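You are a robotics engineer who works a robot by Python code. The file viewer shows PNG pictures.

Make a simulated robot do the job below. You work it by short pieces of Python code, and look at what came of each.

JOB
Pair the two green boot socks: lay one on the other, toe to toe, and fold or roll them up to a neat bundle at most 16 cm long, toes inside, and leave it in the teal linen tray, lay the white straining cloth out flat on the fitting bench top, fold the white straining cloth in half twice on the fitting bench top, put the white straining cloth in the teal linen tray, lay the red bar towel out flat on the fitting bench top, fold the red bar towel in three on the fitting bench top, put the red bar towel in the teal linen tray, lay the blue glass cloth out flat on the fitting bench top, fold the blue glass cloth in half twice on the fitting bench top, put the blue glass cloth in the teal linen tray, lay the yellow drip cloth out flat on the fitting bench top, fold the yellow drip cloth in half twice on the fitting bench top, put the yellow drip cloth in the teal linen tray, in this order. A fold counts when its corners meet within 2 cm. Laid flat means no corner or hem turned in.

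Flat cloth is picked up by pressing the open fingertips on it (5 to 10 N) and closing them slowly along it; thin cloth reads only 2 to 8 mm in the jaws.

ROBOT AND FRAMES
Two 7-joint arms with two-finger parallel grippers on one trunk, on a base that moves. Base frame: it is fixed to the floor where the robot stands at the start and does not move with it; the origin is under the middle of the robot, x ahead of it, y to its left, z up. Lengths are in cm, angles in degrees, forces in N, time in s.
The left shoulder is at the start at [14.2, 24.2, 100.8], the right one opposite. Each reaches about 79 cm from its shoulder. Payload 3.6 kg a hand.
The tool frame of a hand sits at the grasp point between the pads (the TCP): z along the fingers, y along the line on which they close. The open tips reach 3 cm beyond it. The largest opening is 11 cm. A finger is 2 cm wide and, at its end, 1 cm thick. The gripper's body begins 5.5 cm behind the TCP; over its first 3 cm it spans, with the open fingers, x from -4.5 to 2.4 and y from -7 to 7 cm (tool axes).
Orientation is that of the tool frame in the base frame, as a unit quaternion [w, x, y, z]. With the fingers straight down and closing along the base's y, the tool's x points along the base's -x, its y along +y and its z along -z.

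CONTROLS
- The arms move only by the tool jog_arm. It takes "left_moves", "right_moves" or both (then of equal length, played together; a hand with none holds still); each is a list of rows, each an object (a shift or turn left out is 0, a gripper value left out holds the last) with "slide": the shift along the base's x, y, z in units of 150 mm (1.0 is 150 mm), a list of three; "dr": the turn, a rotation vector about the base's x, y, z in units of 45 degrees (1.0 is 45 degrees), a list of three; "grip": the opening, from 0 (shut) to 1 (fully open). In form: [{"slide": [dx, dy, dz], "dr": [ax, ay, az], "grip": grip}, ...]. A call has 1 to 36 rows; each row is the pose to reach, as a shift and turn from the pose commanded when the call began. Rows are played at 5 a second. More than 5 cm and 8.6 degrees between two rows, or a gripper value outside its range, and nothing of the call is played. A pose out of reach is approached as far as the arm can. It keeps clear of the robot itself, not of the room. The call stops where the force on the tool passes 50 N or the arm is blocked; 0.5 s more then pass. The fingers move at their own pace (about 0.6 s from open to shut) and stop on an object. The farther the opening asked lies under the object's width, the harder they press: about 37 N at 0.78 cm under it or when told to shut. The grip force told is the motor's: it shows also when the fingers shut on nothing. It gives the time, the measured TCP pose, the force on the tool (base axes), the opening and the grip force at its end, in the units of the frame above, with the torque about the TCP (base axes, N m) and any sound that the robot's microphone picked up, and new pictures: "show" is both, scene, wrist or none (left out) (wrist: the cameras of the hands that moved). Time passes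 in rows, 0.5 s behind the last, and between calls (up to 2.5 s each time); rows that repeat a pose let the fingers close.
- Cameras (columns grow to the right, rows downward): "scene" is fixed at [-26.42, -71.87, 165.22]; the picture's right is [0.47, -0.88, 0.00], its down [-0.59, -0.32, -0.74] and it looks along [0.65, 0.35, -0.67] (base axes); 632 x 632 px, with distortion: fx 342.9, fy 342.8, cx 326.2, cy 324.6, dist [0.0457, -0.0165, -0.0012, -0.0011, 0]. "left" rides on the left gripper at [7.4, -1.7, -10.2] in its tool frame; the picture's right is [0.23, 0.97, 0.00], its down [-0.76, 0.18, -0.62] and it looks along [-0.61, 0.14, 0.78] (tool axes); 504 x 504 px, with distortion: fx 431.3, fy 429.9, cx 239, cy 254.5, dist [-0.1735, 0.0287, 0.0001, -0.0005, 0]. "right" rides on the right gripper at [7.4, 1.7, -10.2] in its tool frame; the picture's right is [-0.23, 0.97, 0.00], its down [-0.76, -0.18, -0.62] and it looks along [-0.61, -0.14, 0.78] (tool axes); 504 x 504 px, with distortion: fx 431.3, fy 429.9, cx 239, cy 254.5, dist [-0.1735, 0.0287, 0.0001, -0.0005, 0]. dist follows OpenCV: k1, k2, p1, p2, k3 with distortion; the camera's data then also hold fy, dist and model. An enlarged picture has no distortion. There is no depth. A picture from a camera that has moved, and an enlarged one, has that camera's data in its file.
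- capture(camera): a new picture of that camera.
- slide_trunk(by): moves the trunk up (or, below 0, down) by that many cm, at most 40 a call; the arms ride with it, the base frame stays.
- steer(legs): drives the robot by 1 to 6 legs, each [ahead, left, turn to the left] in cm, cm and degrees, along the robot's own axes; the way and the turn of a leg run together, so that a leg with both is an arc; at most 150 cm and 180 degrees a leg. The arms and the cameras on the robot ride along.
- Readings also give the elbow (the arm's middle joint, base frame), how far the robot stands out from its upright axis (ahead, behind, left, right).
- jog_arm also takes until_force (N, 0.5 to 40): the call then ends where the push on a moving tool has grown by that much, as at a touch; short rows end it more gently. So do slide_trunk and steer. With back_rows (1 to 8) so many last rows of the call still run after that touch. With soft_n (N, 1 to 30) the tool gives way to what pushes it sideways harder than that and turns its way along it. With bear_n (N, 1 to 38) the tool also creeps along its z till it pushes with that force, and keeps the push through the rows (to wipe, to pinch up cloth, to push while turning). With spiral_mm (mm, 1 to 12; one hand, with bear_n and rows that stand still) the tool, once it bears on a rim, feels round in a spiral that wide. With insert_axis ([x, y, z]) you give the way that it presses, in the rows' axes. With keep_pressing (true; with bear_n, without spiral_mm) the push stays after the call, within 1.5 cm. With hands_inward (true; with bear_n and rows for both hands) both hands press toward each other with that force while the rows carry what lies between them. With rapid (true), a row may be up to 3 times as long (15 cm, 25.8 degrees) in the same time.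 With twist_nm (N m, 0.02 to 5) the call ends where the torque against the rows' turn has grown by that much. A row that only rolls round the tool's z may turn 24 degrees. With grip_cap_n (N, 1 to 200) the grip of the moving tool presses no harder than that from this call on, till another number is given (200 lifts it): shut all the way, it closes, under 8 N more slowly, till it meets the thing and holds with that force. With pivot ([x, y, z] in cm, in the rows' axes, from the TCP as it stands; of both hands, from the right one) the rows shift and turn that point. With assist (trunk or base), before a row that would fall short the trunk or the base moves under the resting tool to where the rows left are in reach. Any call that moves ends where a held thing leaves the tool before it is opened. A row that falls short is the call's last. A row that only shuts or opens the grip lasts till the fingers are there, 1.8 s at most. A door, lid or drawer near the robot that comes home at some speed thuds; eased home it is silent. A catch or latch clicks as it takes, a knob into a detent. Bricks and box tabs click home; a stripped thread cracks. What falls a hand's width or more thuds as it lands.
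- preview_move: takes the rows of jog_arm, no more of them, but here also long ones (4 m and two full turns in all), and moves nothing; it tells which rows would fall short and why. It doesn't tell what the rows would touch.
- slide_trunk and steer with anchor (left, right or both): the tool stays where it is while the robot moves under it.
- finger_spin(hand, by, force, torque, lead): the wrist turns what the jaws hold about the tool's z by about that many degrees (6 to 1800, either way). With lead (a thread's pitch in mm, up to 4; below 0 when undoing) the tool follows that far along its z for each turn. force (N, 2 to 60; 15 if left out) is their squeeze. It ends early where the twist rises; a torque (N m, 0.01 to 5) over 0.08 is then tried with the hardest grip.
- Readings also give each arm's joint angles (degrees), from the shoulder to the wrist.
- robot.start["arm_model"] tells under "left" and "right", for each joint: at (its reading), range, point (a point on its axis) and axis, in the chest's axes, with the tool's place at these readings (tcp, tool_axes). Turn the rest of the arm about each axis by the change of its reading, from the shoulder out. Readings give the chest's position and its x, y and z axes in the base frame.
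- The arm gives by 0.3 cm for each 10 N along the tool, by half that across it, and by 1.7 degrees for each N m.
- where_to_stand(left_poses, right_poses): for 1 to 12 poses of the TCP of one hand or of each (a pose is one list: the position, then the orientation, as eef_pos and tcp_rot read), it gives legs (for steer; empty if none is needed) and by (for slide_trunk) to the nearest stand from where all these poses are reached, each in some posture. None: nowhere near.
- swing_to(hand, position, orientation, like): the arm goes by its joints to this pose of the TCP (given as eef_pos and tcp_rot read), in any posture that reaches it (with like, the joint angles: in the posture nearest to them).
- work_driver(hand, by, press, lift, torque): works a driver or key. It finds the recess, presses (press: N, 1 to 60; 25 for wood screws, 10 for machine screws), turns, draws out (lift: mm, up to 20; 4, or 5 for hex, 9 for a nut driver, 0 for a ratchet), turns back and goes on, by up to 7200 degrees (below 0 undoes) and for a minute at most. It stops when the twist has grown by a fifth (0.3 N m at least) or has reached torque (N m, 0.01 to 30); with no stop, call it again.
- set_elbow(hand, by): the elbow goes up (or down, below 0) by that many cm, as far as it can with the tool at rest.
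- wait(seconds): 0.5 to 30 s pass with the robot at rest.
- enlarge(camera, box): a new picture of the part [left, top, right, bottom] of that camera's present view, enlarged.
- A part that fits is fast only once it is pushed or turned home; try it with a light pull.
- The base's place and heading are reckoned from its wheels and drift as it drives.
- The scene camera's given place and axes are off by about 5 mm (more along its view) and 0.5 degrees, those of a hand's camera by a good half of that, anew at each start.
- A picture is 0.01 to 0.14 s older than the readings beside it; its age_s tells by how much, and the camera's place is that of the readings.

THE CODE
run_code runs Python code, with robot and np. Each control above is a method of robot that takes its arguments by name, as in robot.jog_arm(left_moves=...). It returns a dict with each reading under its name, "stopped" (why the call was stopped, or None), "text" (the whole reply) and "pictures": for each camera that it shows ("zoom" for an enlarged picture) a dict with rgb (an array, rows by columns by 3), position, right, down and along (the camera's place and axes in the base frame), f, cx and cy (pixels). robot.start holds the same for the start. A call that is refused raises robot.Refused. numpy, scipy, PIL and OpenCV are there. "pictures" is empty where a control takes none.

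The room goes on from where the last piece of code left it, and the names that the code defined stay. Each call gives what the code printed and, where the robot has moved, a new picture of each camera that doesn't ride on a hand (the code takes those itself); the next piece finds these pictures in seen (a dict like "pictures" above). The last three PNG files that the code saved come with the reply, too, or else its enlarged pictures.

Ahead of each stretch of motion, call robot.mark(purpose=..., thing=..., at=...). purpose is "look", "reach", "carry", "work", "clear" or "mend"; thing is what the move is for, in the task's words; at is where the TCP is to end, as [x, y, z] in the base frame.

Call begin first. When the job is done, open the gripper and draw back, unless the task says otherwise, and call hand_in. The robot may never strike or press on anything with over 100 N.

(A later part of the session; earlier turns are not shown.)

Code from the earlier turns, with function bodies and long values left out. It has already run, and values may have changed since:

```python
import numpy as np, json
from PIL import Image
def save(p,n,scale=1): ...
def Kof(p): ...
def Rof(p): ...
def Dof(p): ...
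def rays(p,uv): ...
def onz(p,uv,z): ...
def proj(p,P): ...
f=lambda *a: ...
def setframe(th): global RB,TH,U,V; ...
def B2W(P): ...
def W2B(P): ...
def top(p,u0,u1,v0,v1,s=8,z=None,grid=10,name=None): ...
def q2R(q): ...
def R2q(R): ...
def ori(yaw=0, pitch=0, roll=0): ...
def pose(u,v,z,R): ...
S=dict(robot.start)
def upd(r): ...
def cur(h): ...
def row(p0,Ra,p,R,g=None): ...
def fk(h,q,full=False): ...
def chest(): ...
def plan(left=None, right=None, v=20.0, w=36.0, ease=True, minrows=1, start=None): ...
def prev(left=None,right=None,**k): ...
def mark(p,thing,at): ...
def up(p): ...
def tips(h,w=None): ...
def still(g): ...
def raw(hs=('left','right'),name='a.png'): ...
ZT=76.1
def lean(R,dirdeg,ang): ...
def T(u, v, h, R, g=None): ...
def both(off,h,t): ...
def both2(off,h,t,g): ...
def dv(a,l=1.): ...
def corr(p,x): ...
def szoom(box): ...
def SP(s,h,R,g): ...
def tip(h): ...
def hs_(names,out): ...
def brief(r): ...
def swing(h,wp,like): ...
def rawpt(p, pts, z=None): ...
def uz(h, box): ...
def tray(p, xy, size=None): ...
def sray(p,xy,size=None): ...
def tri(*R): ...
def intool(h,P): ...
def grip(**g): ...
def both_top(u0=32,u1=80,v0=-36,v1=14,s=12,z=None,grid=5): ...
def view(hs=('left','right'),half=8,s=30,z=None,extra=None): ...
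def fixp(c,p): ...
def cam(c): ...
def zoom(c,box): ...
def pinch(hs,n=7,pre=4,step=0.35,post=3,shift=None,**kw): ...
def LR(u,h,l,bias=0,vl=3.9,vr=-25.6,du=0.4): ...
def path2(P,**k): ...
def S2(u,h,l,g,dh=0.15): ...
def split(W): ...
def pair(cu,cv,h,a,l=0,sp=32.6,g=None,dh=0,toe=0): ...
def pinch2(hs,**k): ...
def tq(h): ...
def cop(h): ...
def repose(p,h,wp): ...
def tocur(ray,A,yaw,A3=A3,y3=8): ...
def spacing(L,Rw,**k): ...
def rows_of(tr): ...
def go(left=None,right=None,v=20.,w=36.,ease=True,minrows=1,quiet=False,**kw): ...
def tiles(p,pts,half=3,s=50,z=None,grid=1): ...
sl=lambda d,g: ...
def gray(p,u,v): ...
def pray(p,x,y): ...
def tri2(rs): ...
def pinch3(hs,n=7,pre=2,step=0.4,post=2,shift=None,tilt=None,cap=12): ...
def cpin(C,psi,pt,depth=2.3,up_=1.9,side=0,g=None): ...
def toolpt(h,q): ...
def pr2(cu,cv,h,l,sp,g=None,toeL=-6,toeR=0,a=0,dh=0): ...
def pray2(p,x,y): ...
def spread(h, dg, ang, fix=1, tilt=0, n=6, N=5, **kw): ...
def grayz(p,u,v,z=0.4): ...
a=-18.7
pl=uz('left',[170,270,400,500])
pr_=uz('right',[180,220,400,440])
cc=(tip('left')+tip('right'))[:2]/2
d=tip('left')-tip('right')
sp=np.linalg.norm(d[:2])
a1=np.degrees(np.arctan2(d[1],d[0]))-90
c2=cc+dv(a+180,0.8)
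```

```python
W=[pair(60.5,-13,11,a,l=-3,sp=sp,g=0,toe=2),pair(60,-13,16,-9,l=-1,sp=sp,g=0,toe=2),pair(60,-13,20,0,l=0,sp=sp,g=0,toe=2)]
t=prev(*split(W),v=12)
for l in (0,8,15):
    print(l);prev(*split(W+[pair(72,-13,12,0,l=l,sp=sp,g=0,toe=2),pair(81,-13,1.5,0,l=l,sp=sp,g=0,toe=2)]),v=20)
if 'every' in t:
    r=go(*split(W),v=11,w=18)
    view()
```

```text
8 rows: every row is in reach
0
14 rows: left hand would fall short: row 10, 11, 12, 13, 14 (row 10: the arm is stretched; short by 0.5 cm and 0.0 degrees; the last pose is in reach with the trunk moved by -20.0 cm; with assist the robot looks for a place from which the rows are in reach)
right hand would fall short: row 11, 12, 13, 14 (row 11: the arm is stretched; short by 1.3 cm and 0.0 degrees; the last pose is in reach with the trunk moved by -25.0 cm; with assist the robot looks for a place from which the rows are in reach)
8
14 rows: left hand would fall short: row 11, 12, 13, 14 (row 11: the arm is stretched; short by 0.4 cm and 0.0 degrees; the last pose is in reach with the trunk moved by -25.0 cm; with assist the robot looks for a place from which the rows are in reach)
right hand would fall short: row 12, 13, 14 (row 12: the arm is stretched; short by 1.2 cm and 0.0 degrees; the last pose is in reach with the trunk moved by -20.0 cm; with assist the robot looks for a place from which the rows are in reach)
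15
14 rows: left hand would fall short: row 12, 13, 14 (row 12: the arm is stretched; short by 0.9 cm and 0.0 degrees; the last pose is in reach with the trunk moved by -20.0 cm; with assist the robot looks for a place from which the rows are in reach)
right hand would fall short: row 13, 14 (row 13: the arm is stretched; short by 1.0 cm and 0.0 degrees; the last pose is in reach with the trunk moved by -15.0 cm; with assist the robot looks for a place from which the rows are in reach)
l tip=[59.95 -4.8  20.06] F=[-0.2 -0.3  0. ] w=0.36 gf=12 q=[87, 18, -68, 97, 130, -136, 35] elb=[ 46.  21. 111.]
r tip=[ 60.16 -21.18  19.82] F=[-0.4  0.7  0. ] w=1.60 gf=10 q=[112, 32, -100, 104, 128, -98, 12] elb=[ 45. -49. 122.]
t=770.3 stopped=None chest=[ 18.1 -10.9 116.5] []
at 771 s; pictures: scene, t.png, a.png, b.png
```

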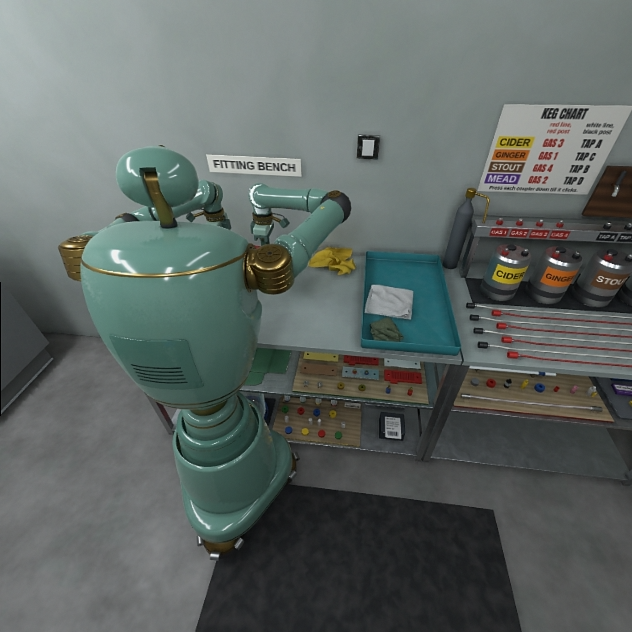

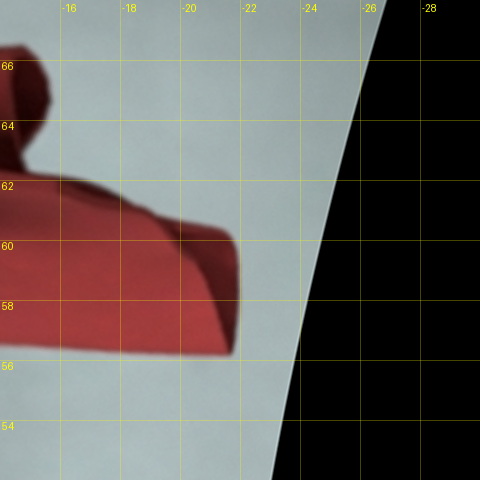

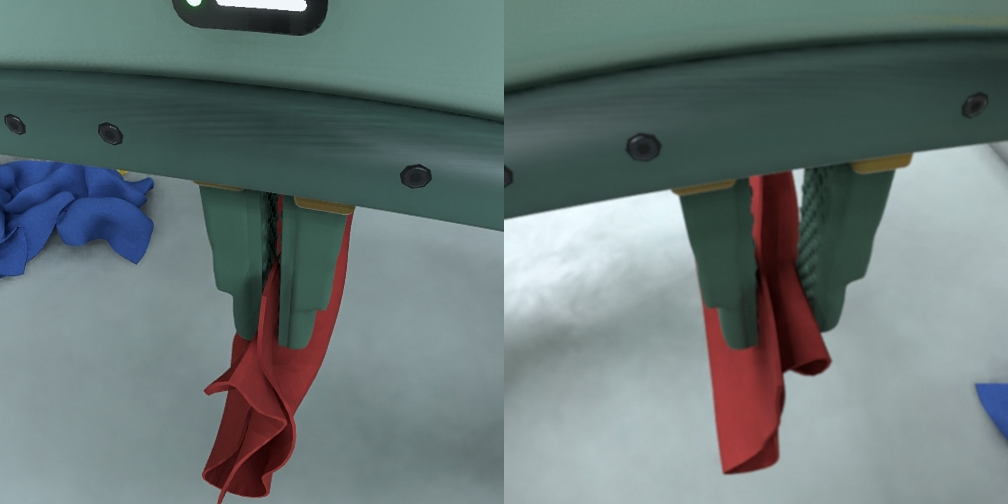

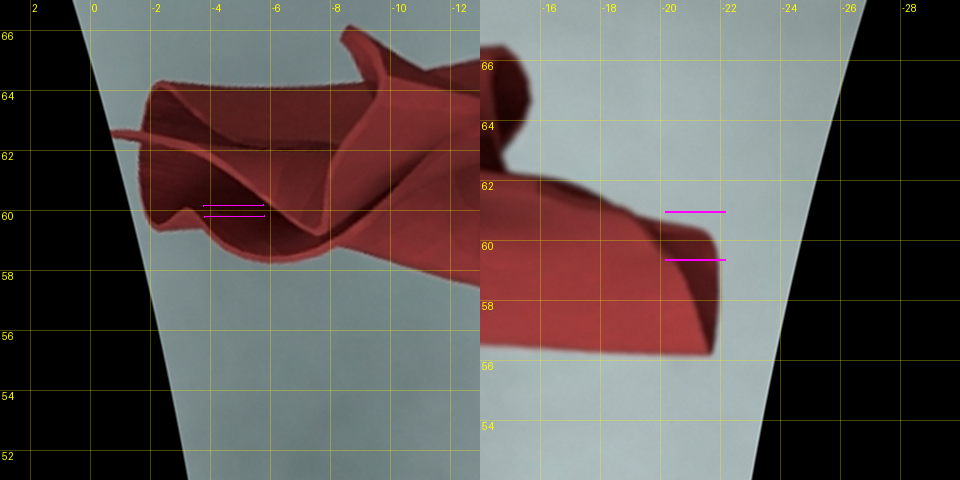

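```python
print({k:S[k] for k in S if 'base' in k or 'stands' in k or 'chest' in k})
r=upd(robot.steer(legs=[[-1.2,-64,0]]));brief(r)
print({k:S[k] for k in S if 'base' in k or 'stands' in k or 'chest' in k})
ps=both_top(34,92,-100,-52,s=10,grid=5)
```

```text
{'stands out': [57.7, 30.0, 38.1, 44.8], 'chest position': [20.91, -3.35, 116.52], 'chest axes': [[0.8985, 0.3908, -0.2], [-0.399, 0.917, -0.0005], [0.1832, 0.0802, 0.9798]]}
l tip=[ 60.55 -67.1   19.97] F=[-0.4  0.1 -0.6] w=0.36 gf=12 q=[87, 18, -68, 97, 130, -136, 34] elb=[ 46. -41. 110.]
r tip=[ 60.66 -83.68  19.95] F=[ 0.   1.2 -1.3] w=1.60 gf=10 q=[112, 32, -100, 104, 128, -98, 12] elb=[  45. -111.  122.]
t=774.9 stopped=None chest=[ 18.8 -73.2 116.4] []
{'stands out': [57.7, 30.4, 38.0, 45.0], 'chest position': [44.85, -60.78, 116.43], 'chest axes': [[0.9002, 0.3871, -0.1997], [-0.3947, 0.9188, 0.0017], [0.1841, 0.0773, 0.9799]]}
at 775 s; pictures: scene, t2.png, a.png, b.png
```

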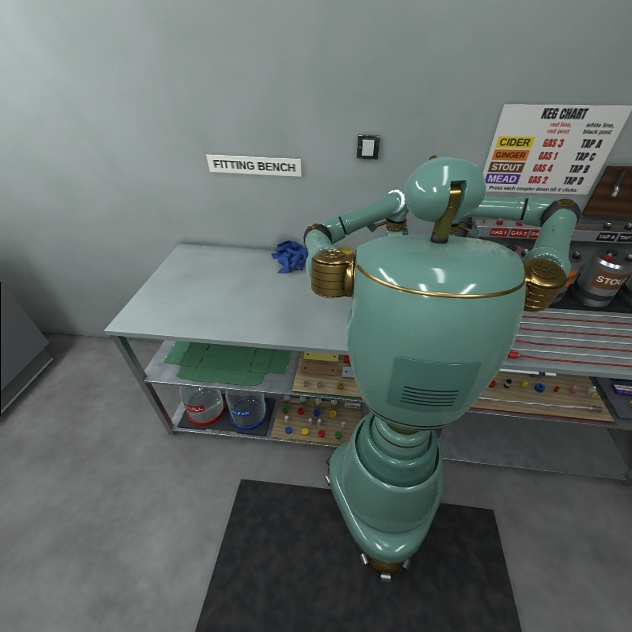

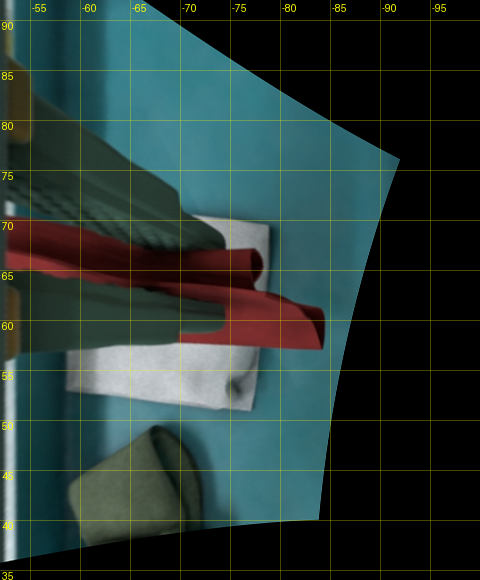

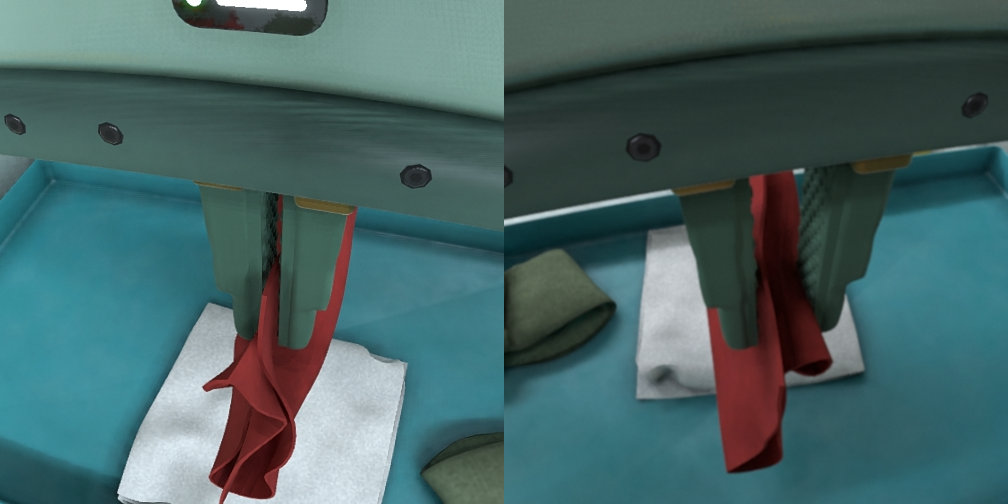

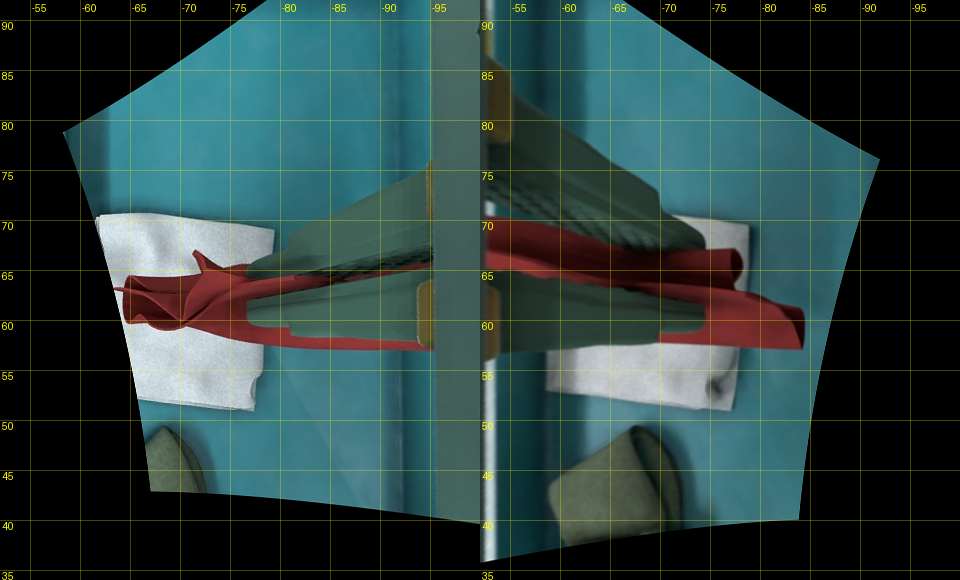

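```python
W=[pair(68,-75.6,15,0,l=8,sp=sp,g=0,toe=2)]
t=prev(*split(W),v=12)
if 'every' in t:
    r=go(*split(W),v=10,w=18,quiet=True)
    r=upd(robot.slide_trunk(by=-13,anchor='both'));brief(r)
    print(S['stands out'],S['chest axes'])
    for l in (8,14,20):
        print(l);prev(*split([pair(72,-75.6,10,0,l=l,sp=sp,g=0,toe=2),pair(80.5,-75.6,1.5,0,l=l,sp=sp,g=0,toe=2),pair(83,-75.6,2,0,l=l,sp=sp,g=0,toe=2)]),v=8)
    ps=both_top(50,95,-100,-52,s=10,grid=5)
```

```text
5 rows: every row is in reach
l tip=[ 67.92 -67.27  15.18] F=[0.4 0.6 0.6] w=0.36 gf=12 q=[106, 17, -66, 94, 134, -141, 37] elb=[ 52. -42. 103.]
r tip=[ 68.1  -83.68  14.88] F=[-0.   0.2  0. ] w=1.60 gf=10 q=[128, 32, -95, 102, 132, -105, 14] elb=[  49. -111.  112.]
t=781.1 stopped=None chest=[ 23.6 -73.  103.4] []
[63.7, 30.6, 37.4, 44.8] [[0.8626, 0.3711, -0.3437], [-0.395, 0.9187, 0.0007], [0.316, 0.1352, 0.9391]]
8
15 rows: left hand would fall short: row 15 (row 15: the arm is stretched; short by 0.7 cm and 0.0 degrees; the last pose is in reach with the trunk moved by -5.0 cm; with assist the robot looks for a place from which the rows are in reach)
14
15 rows: every row is in reach
20
15 rows: every row is in reach
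at 781 s; pictures: scene, t2.png, a.png, b.png
```

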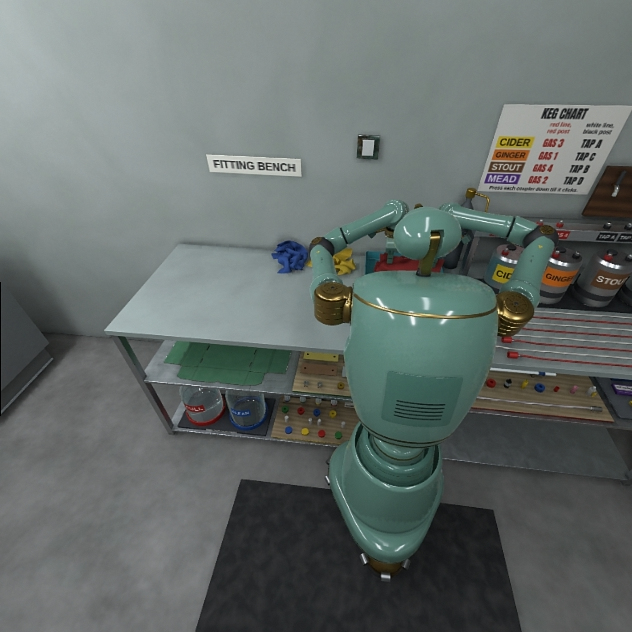

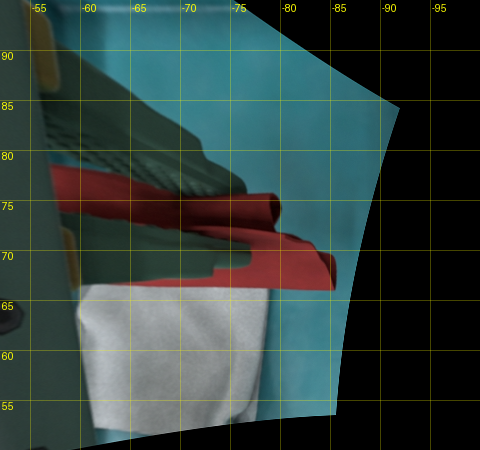

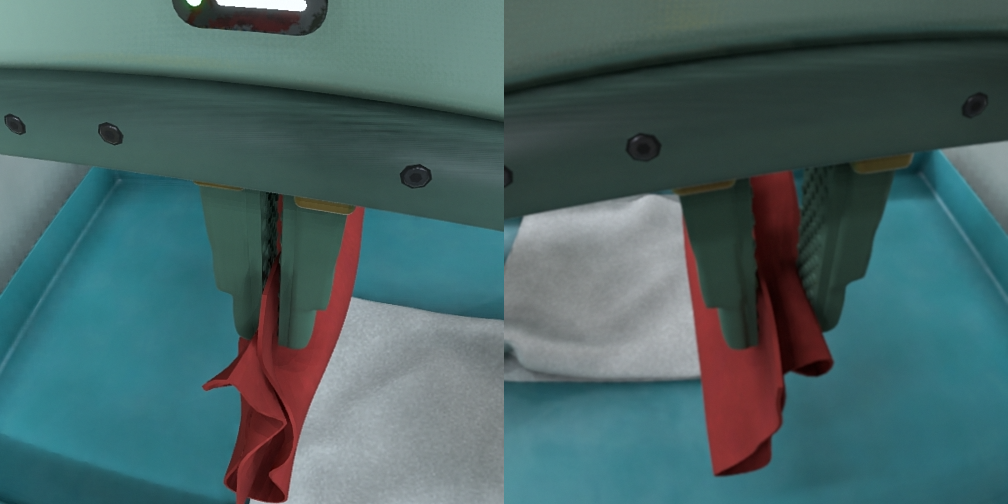

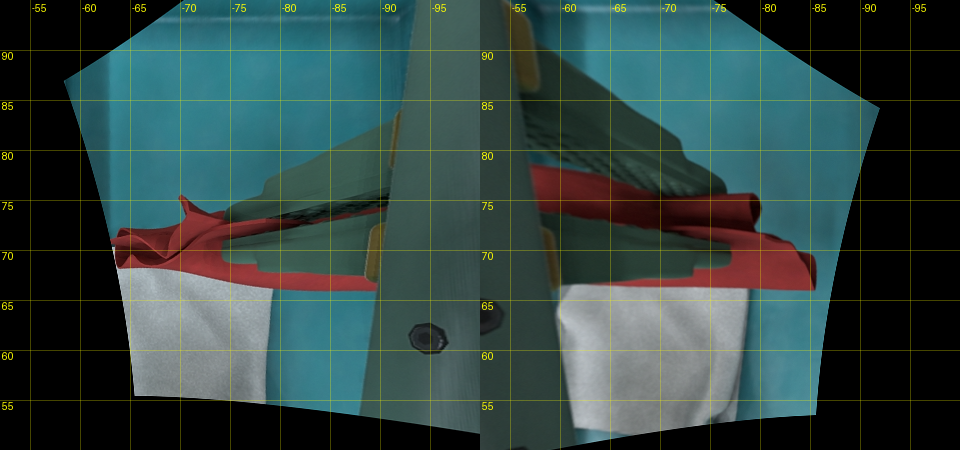

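```python
cv=-75.6
W=[pair(72.5,cv,10.5,0,l=8,sp=sp,g=0,toe=2),pair(76.5,cv,6.8,0,l=7,sp=sp,g=0,toe=2),pair(79.5,cv,3.5,0,l=6,sp=sp,g=0,toe=2),pair(81,cv,1.3,0,l=5,sp=sp,g=0,toe=2)]
t=prev(*split(W),v=7)
if 'every' in t:
    r=go(*split(W),v=7)
    view()
```

```text
15 rows: every row is in reach
l tip=[ 81.31 -67.58   1.13] F=[-0.6  0.9  1.2] w=0.36 gf=12 q=[93, -2, -54, 47, 92, -120, -13] elb=[ 52. -51.  96.]
r tip=[ 81.   -83.79   1.43] F=[0.2 0.2 0.3] w=1.60 gf=10 q=[108, 17, -92, 61, 117, -98, -14] elb=[  54. -103.  102.]
t=784.9 stopped=None chest=[ 23.7 -73.1 103.2] []
at 785 s; pictures: scene, t.png, a.png, b.png
```

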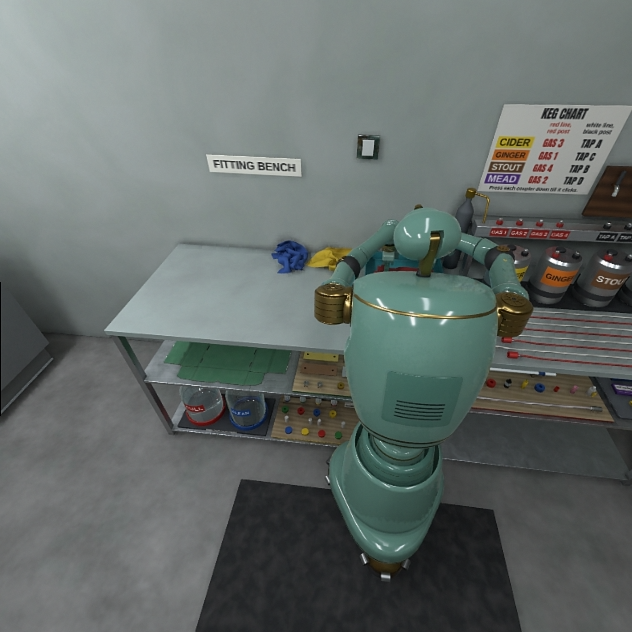

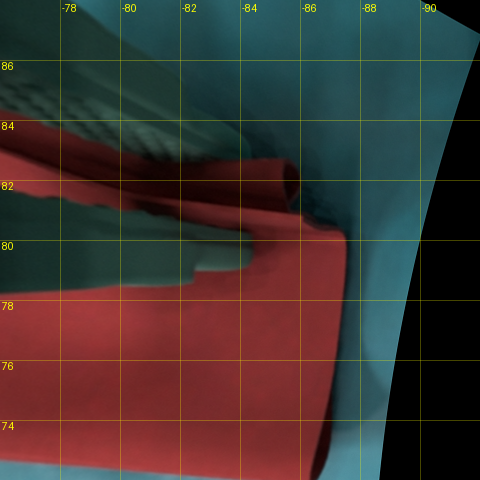

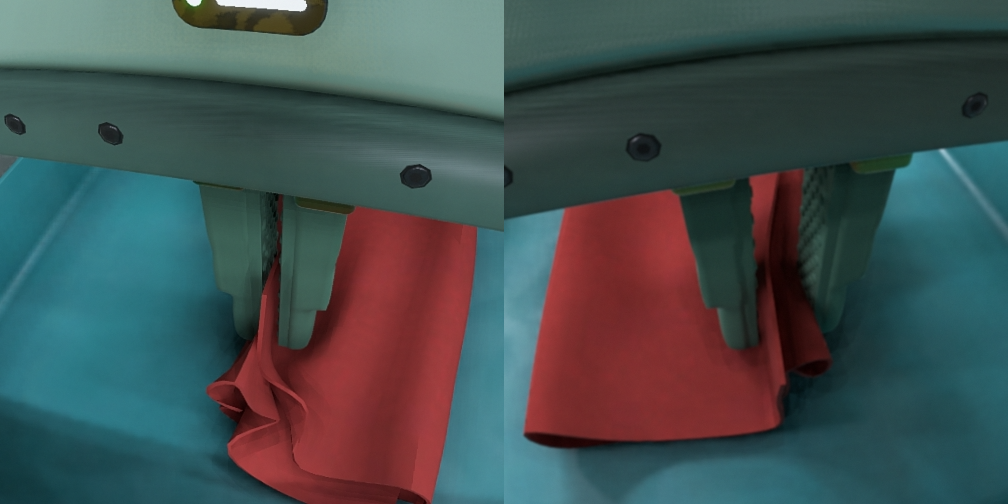

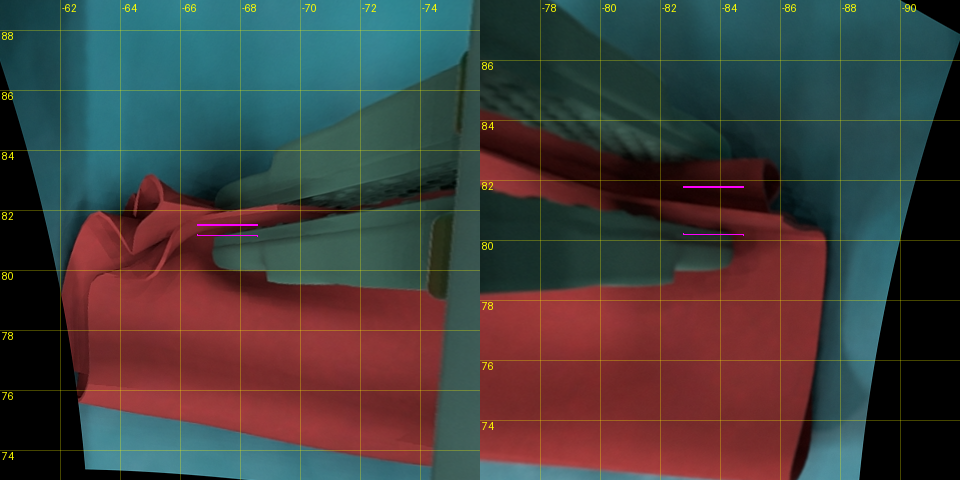

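```python
mark('clear','red bar towel',[82.5,cv,ZT+10])
W=[pair(81.8,cv,1.35,0,l=7,sp=sp,g=2.6,toe=2),pair(82.9,cv,1.6,0,l=10,sp=sp,g=5.4,toe=2)]
t=prev(*split(W),v=3,minrows=5)
if 'every' in t:
    r=go(*split(W),v=3,minrows=5)
    view()
```

```text
5 rows: every row is in reach
l tip=[ 82.8  -67.29   1.62] F=[ 0.2  0.  -0.2] w=5.39 gf=0 q=[93, 0, -55, 51, 87, -115, -14] elb=[ 52. -50.  96.]
r tip=[ 82.86 -83.83   1.36] F=[-0.4  0.5  0.5] w=5.42 gf=0 q=[108, 17, -92, 61, 112, -94, -16] elb=[  53. -103.  102.]
t=787.2 stopped=None chest=[ 23.7 -73.  103.2] []
at 787 s; pictures: scene, t.png, a.png, b.png
```

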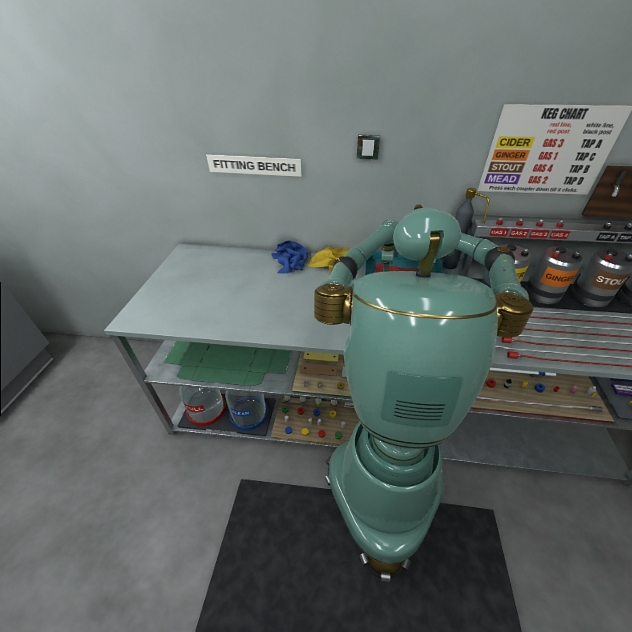

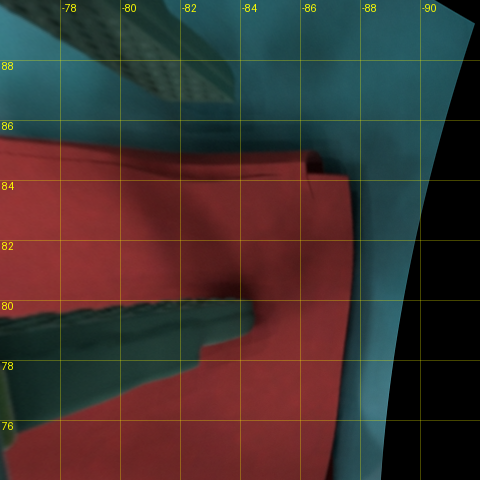

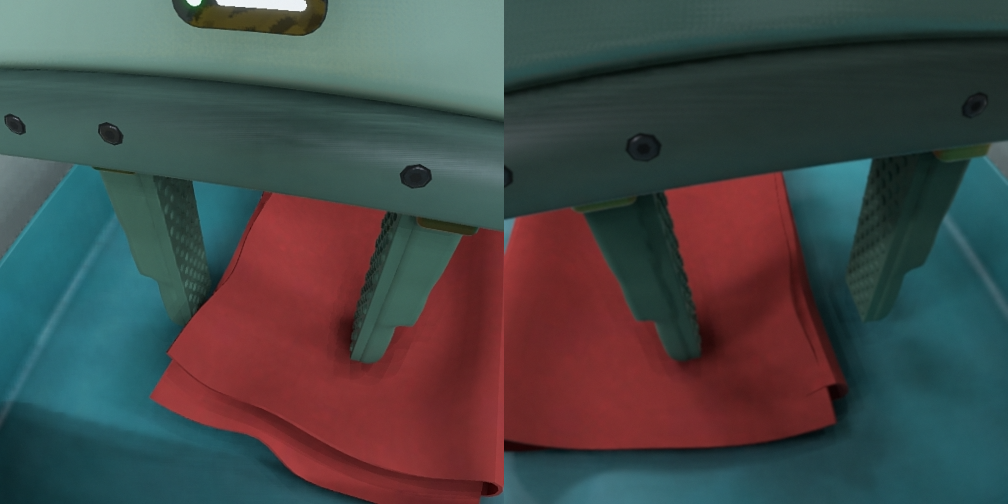

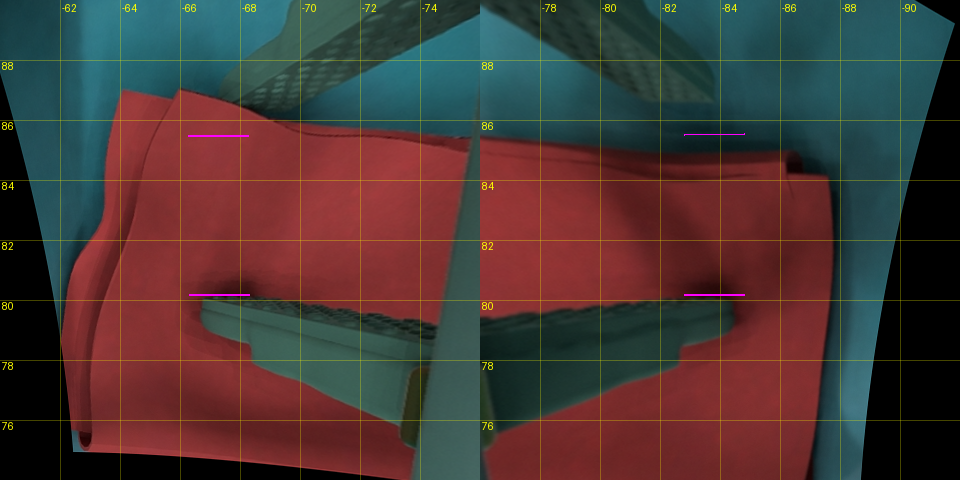

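```python
W=[pair(83.3,cv,2.3,0,l=13,sp=sp,g=6.6,toe=2),pair(83.0,cv,6,0,l=13,sp=sp,g=6.8,toe=2),pair(79,cv,13,0,l=8,sp=sp+3,g=6.8,toe=2)]
t=prev(*split(W),v=8)
if 'every' in t:
    r=go(*split(W),v=8)
    ps=both_top(66,92,-92,-58,s=15,grid=2,z=ZT+1)
```

```text
9 rows: every row is in reach
l tip=[ 78.83 -65.72  12.96] F=[-0.3 -0.2  0.4] w=6.67 gf=0 q=[102, 7, -56, 65, 114, -137, 9] elb=[ 53. -47. 101.]
r tip=[ 79.13 -85.05  13.21] F=[ 0.7 -0.3  0.3] w=6.68 gf=0 q=[121, 23, -92, 73, 127, -107, -6] elb=[  52. -106.  109.]
t=790.1 stopped=None chest=[ 23.7 -72.9 103.3] []
at 790 s; pictures: scene, t2.png, a.png, b.png
```

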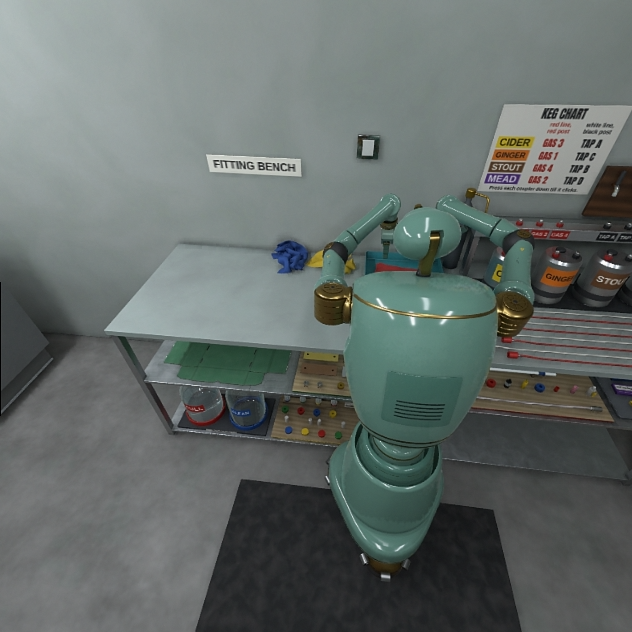

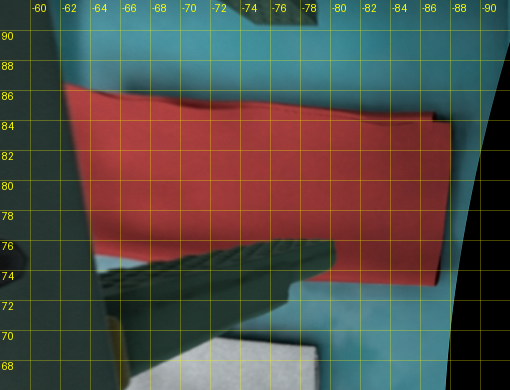

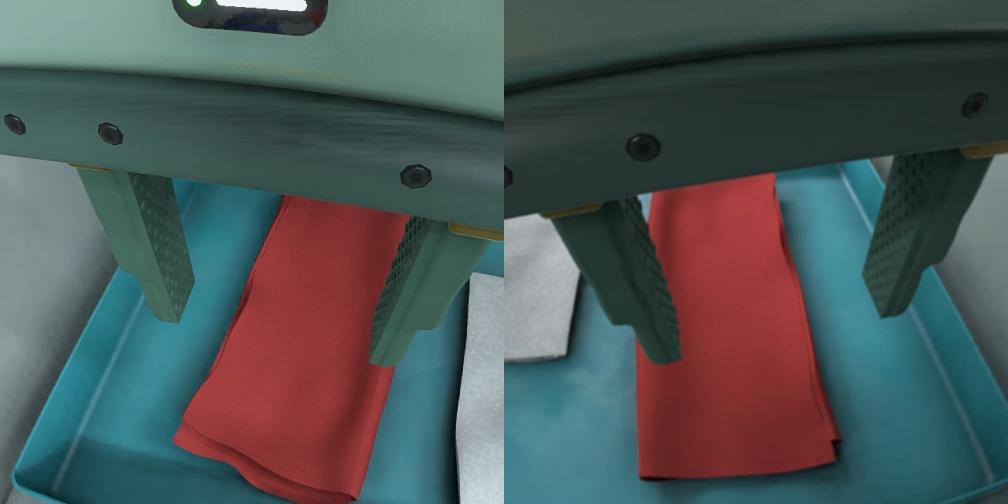

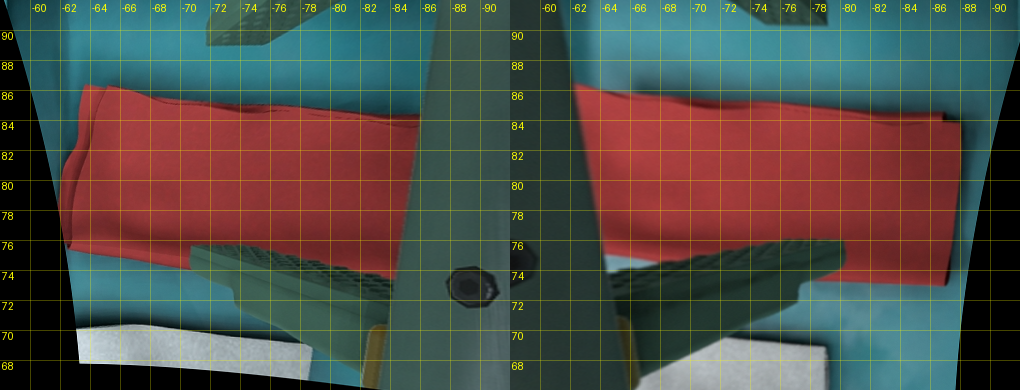

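```python
pl=uz('left',[160,304,370,504]);pr_=uz('right',[120,300,350,504])
Image.fromarray(np.hstack([up(pl),up(pr_)])).save('a.png')
top(pl,72,90,-70,-58,s=35,grid=2,z=ZT+1,name='/tmp/t1.png');top(pr_,70,88,-92,-80,s=35,grid=2,z=ZT+1,name='/tmp/t2.png');hs_(['/tmp/t1.png','/tmp/t2.png'],'b.png')
```

```text
at 790 s; pictures: t1.png, t2.png, b.png
```

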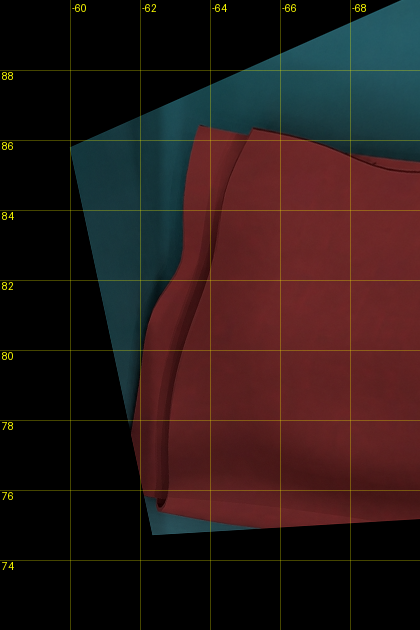

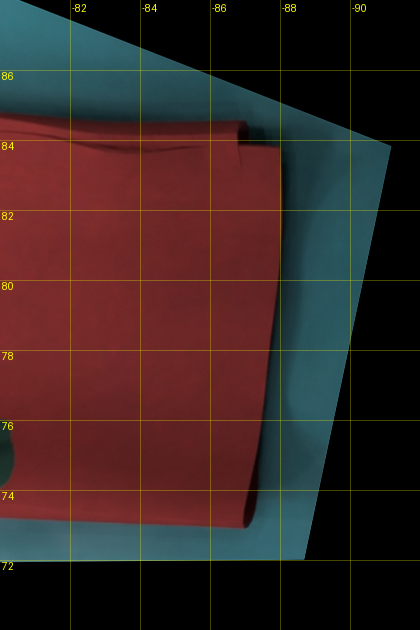

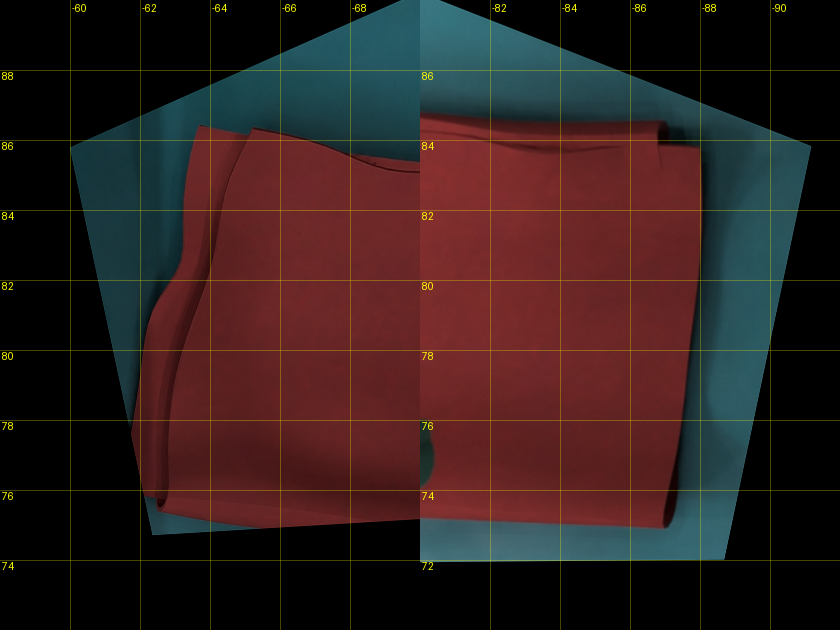

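```python
pz=szoom([262,228,322,288])
Image.fromarray(pz['rgb']).save('a.png')
top(pz,68,100,-38,-6,s=22,grid=2,z=ZT+1,name='b.png')
PZ_blue=pz
```

```text
at 790 s; pictures: a.png, b.png
```

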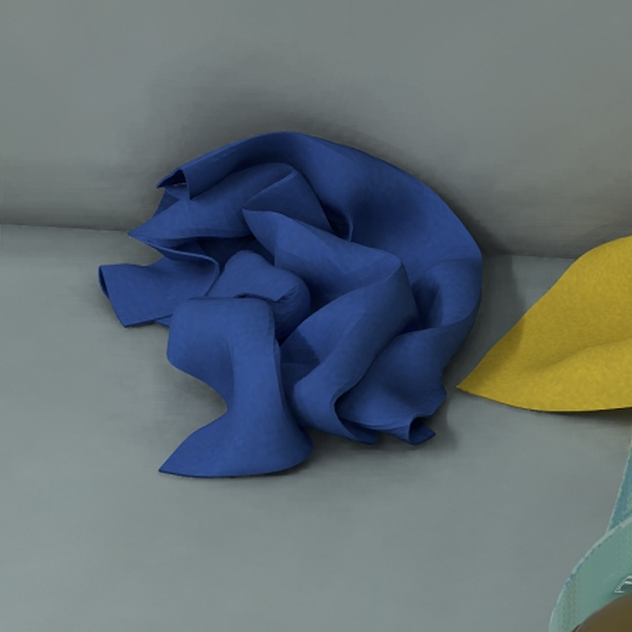

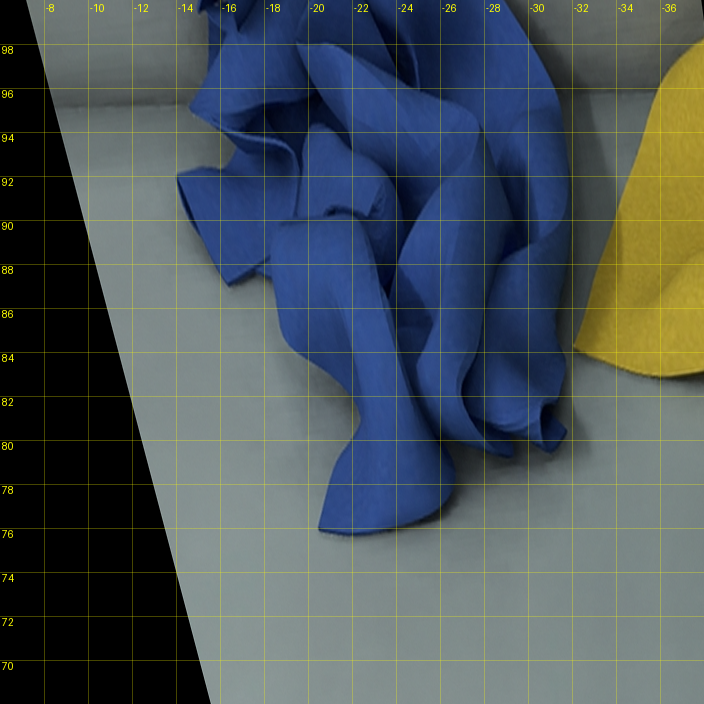

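```python
mark('reach','blue glass cloth',[79,-22.5,ZT+3.2])
L=[T(68,-60,17,ori(-85,2),6.8),T(57,-53,19,ori(-75,10),5)]
R=[T(72,-86,17,ori(130,2),6),T(66,-84,18,ori(200,0),4.6)]
t=prev(L,R,v=16,w=60)
```

```text
16 rows: every row is in reach
at 790 s; pictures: scene
```

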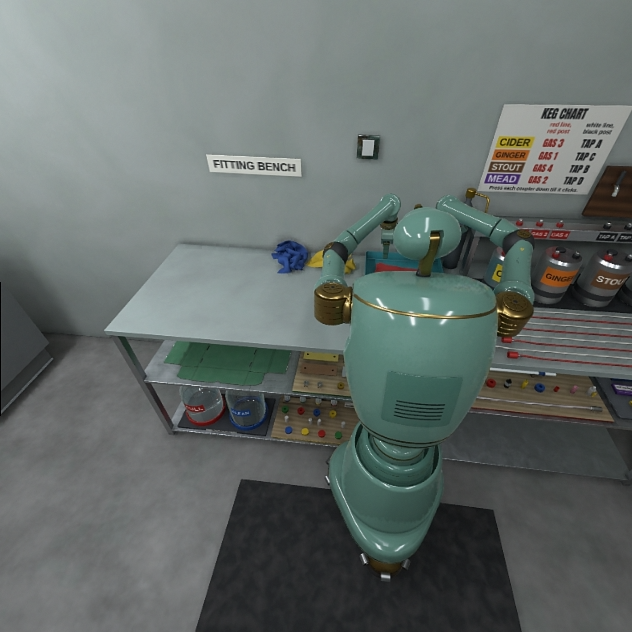

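```python
for dvv in (-79.5,-84):
  for l in (0,5):
    L2=L+[L[-1],L[-1]];R2=R+[T(76,dvv,9,lean(ori(265,0),0,l),4.6),T(79.5,dvv,0.2,lean(ori(270,0),0,l),4.6)]
    print(dvv,l);t=prev(L2,R2,v=16,w=60)
print(robot.start['arm_model']['right'])
```

```text
-79.5 0
28 rows: right hand would fall short: row 25, 26, 27, 28 (row 25: joint 7 at its end (1 is at the shoulder); short by 1.9 cm and 1.0 degrees; another posture of the arm reaches the last pose; with assist the robot looks for a place from which the rows are in reach)
-79.5 5
28 rows: right hand would fall short: row 25, 26, 27, 28 (row 25: joint 7 at its end (1 is at the shoulder); short by 1.5 cm and 1.0 degrees; another posture of the arm reaches the last pose; with assist the robot looks for a place from which the rows are in reach)
-84 0
28 rows: right hand would fall short: row 25, 26, 27, 28 (row 25: joint 6, 7 at its end (1 is at the shoulder); short by 0.8 cm and 0.0 degrees; another posture of the arm reaches the last pose; with assist the robot looks for a place from which the rows are in reach)
-84 5
28 rows: right hand would fall short: row 25, 26, 27, 28 (row 25: joint 7 at its end (1 is at the shoulder); short by 0.7 cm and 0.0 degrees; another posture of the arm reaches the last pose; with assist the robot looks for a place from which the rows are in reach)
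{'at': [28.49, -3.84, -34.07, 25.54, 15.21, -39.86, 40.82], 'range': [[-66.0, 170.0], [-23.0, 147.0], [-147.0, 147.0], [2.0, 144.0], [-164.0, 164.0], [-164.0, 164.0], [-172.0, 172.0]], 'point': [[3.79, -20.12, -0.44], [3.85, -26.92, -0.61], [8.18, -26.04, -8.87], [20.33, -22.37, -26.88], [25.71, -20.73, -34.74], [39.87, -14.39, -46.68], [41.65, -14.12, -51.88]], 'axis': [[0.009, -0.9996, -0.0259], [-0.8862, 0.0041, -0.4634], [0.4617, 0.094, -0.8821], [0.5295, -0.827, 0.189], [0.7234, 0.3238, -0.6098], [0.7035, -0.6335, -0.322], [0.3226, 0.0492, -0.9452]], 'slides': [False, False, False, False, False, False, False], 'tcp': [46.01, -13.45, -64.64], 'tool_axes': [[-0.9465, 0.0065, -0.3227], [-0.0098, 0.9988, 0.0487], [0.3226, 0.0492, -0.9452]]}
at 790 s; pictures: scene
```

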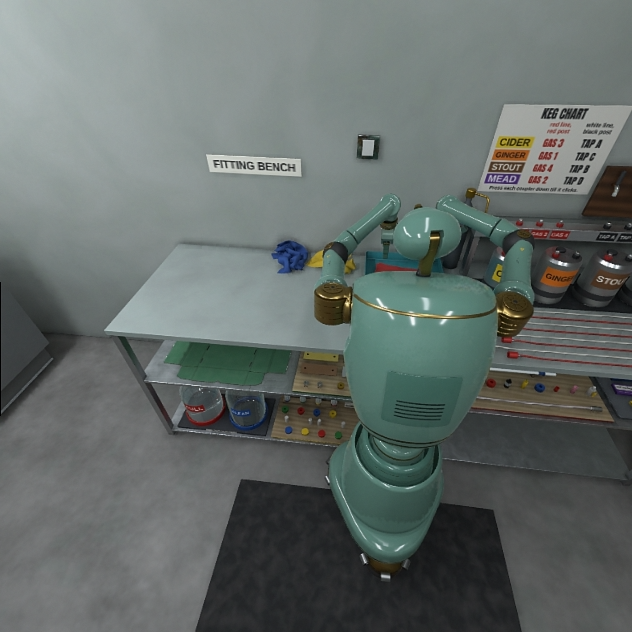

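```python
L=[T(75.5,-64,15,ori(-15,5),4.6)]
R=[T(60,-94,19,ori(80,10),4.6)]
t=prev(L,R,v=16,w=40)
t2=prev(L+[T(78.8,-64,0,ori(-15,0),4.6)],R+R,v=16,w=40)
if 'every' in t and 'every' in t2:
    go(L,R,v=15,w=40,quiet=True)
    r=upd(robot.steer(legs=[[0.6,43,0]]));brief(r)
    p=cam('left');Image.fromarray(up(p)).save('a.png');top(p,70,96,-36,-10,s=26,grid=2,name='b.png');P1=p
```

```text
11 rows: every row is in reach
16 rows: every row is in reach
l tip=[ 75.33 -22.28  15.01] F=[ 0.8  0.4 -0.8] w=4.80 gf=0 q=[110, 15, -70, 72, 129, -133, 88] elb=[ 52.  -1. 105.]
r tip=[ 59.41 -52.1   19.07] F=[ 1.1 -0.2  0.2] w=4.65 gf=0 q=[135, 58, -92, 117, 150, -111, 19] elb=[ 40. -79. 111.]
t=797.8 stopped=None chest=[ 23.3 -30.6 103.2] []
at 798 s; pictures: scene, a.png, b.png
```

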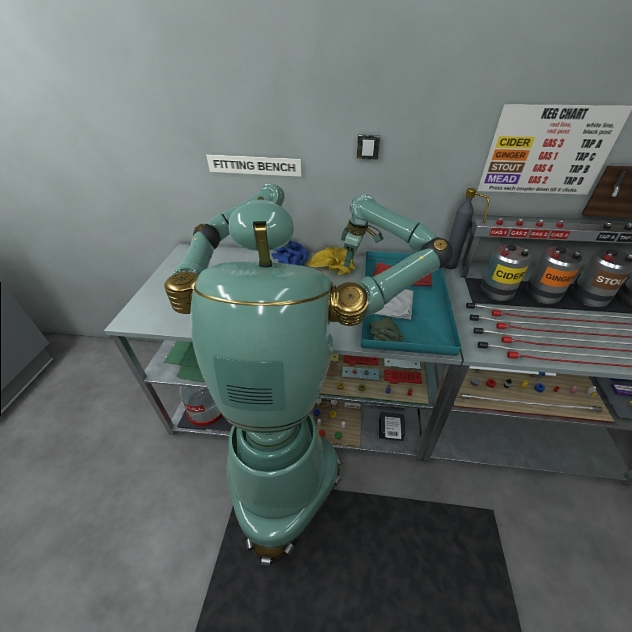

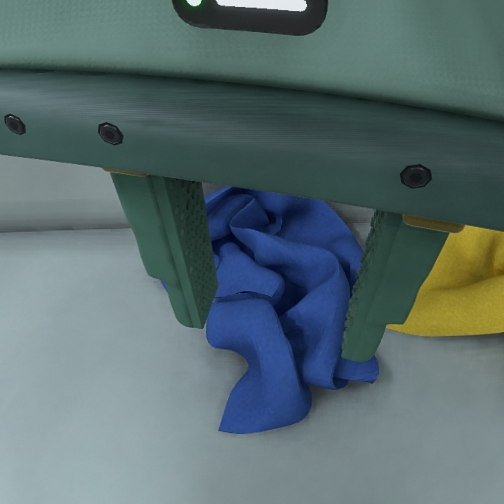

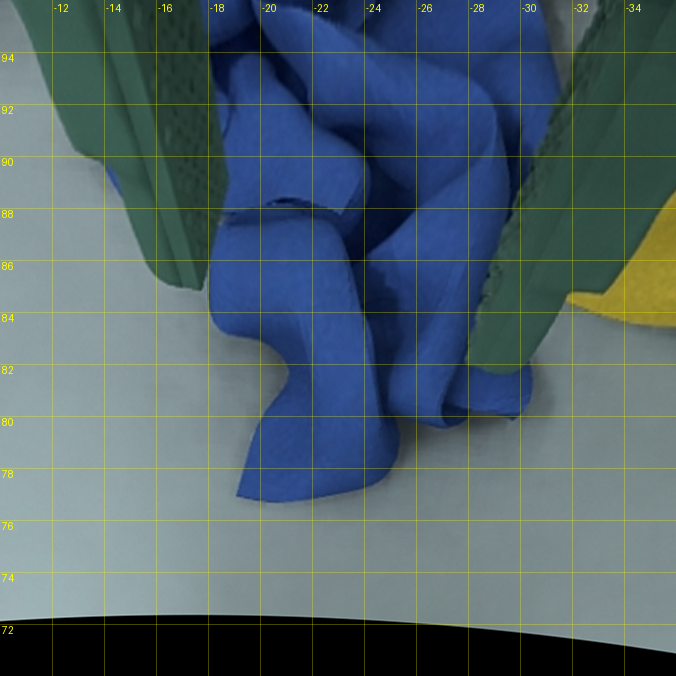

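```python
pl=uz('left',[190,300,340,450]);pr_=cam('right')
Image.fromarray(np.hstack([up(pl),up(pr_)])).save('a.png')
PL=pl
```

```text
at 798 s; pictures: a.png
```

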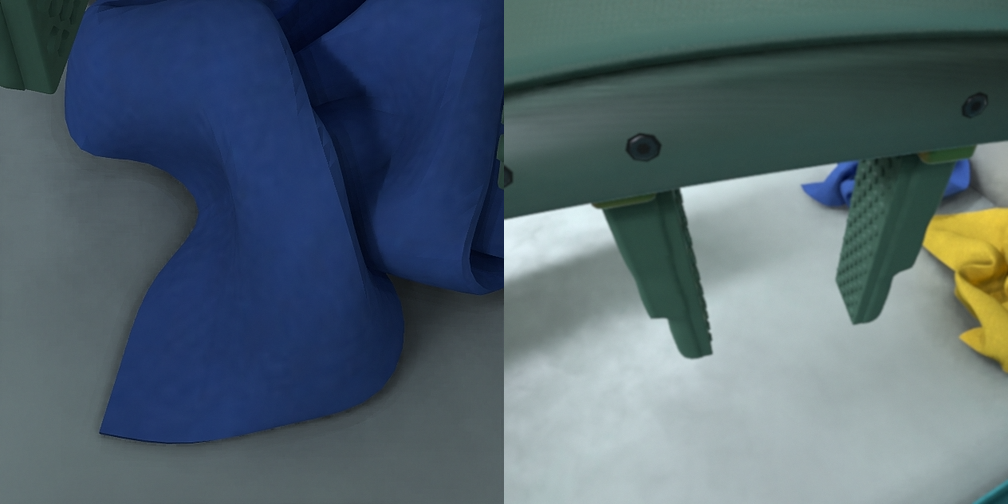

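```python
pr2_=uz('right',[285,145,375,235])
Image.fromarray(up(pr2_)).save('a.png')
top(pr2_,72,88,-32,-14,s=30,grid=2,name='/tmp/t1.png');top(PL,72,88,-32,-14,s=30,grid=2,name='/tmp/t2.png');hs_(['/tmp/t1.png','/tmp/t2.png'],'b.png')
```

```text
at 798 s; pictures: t1.png, t2.png, b.png
```

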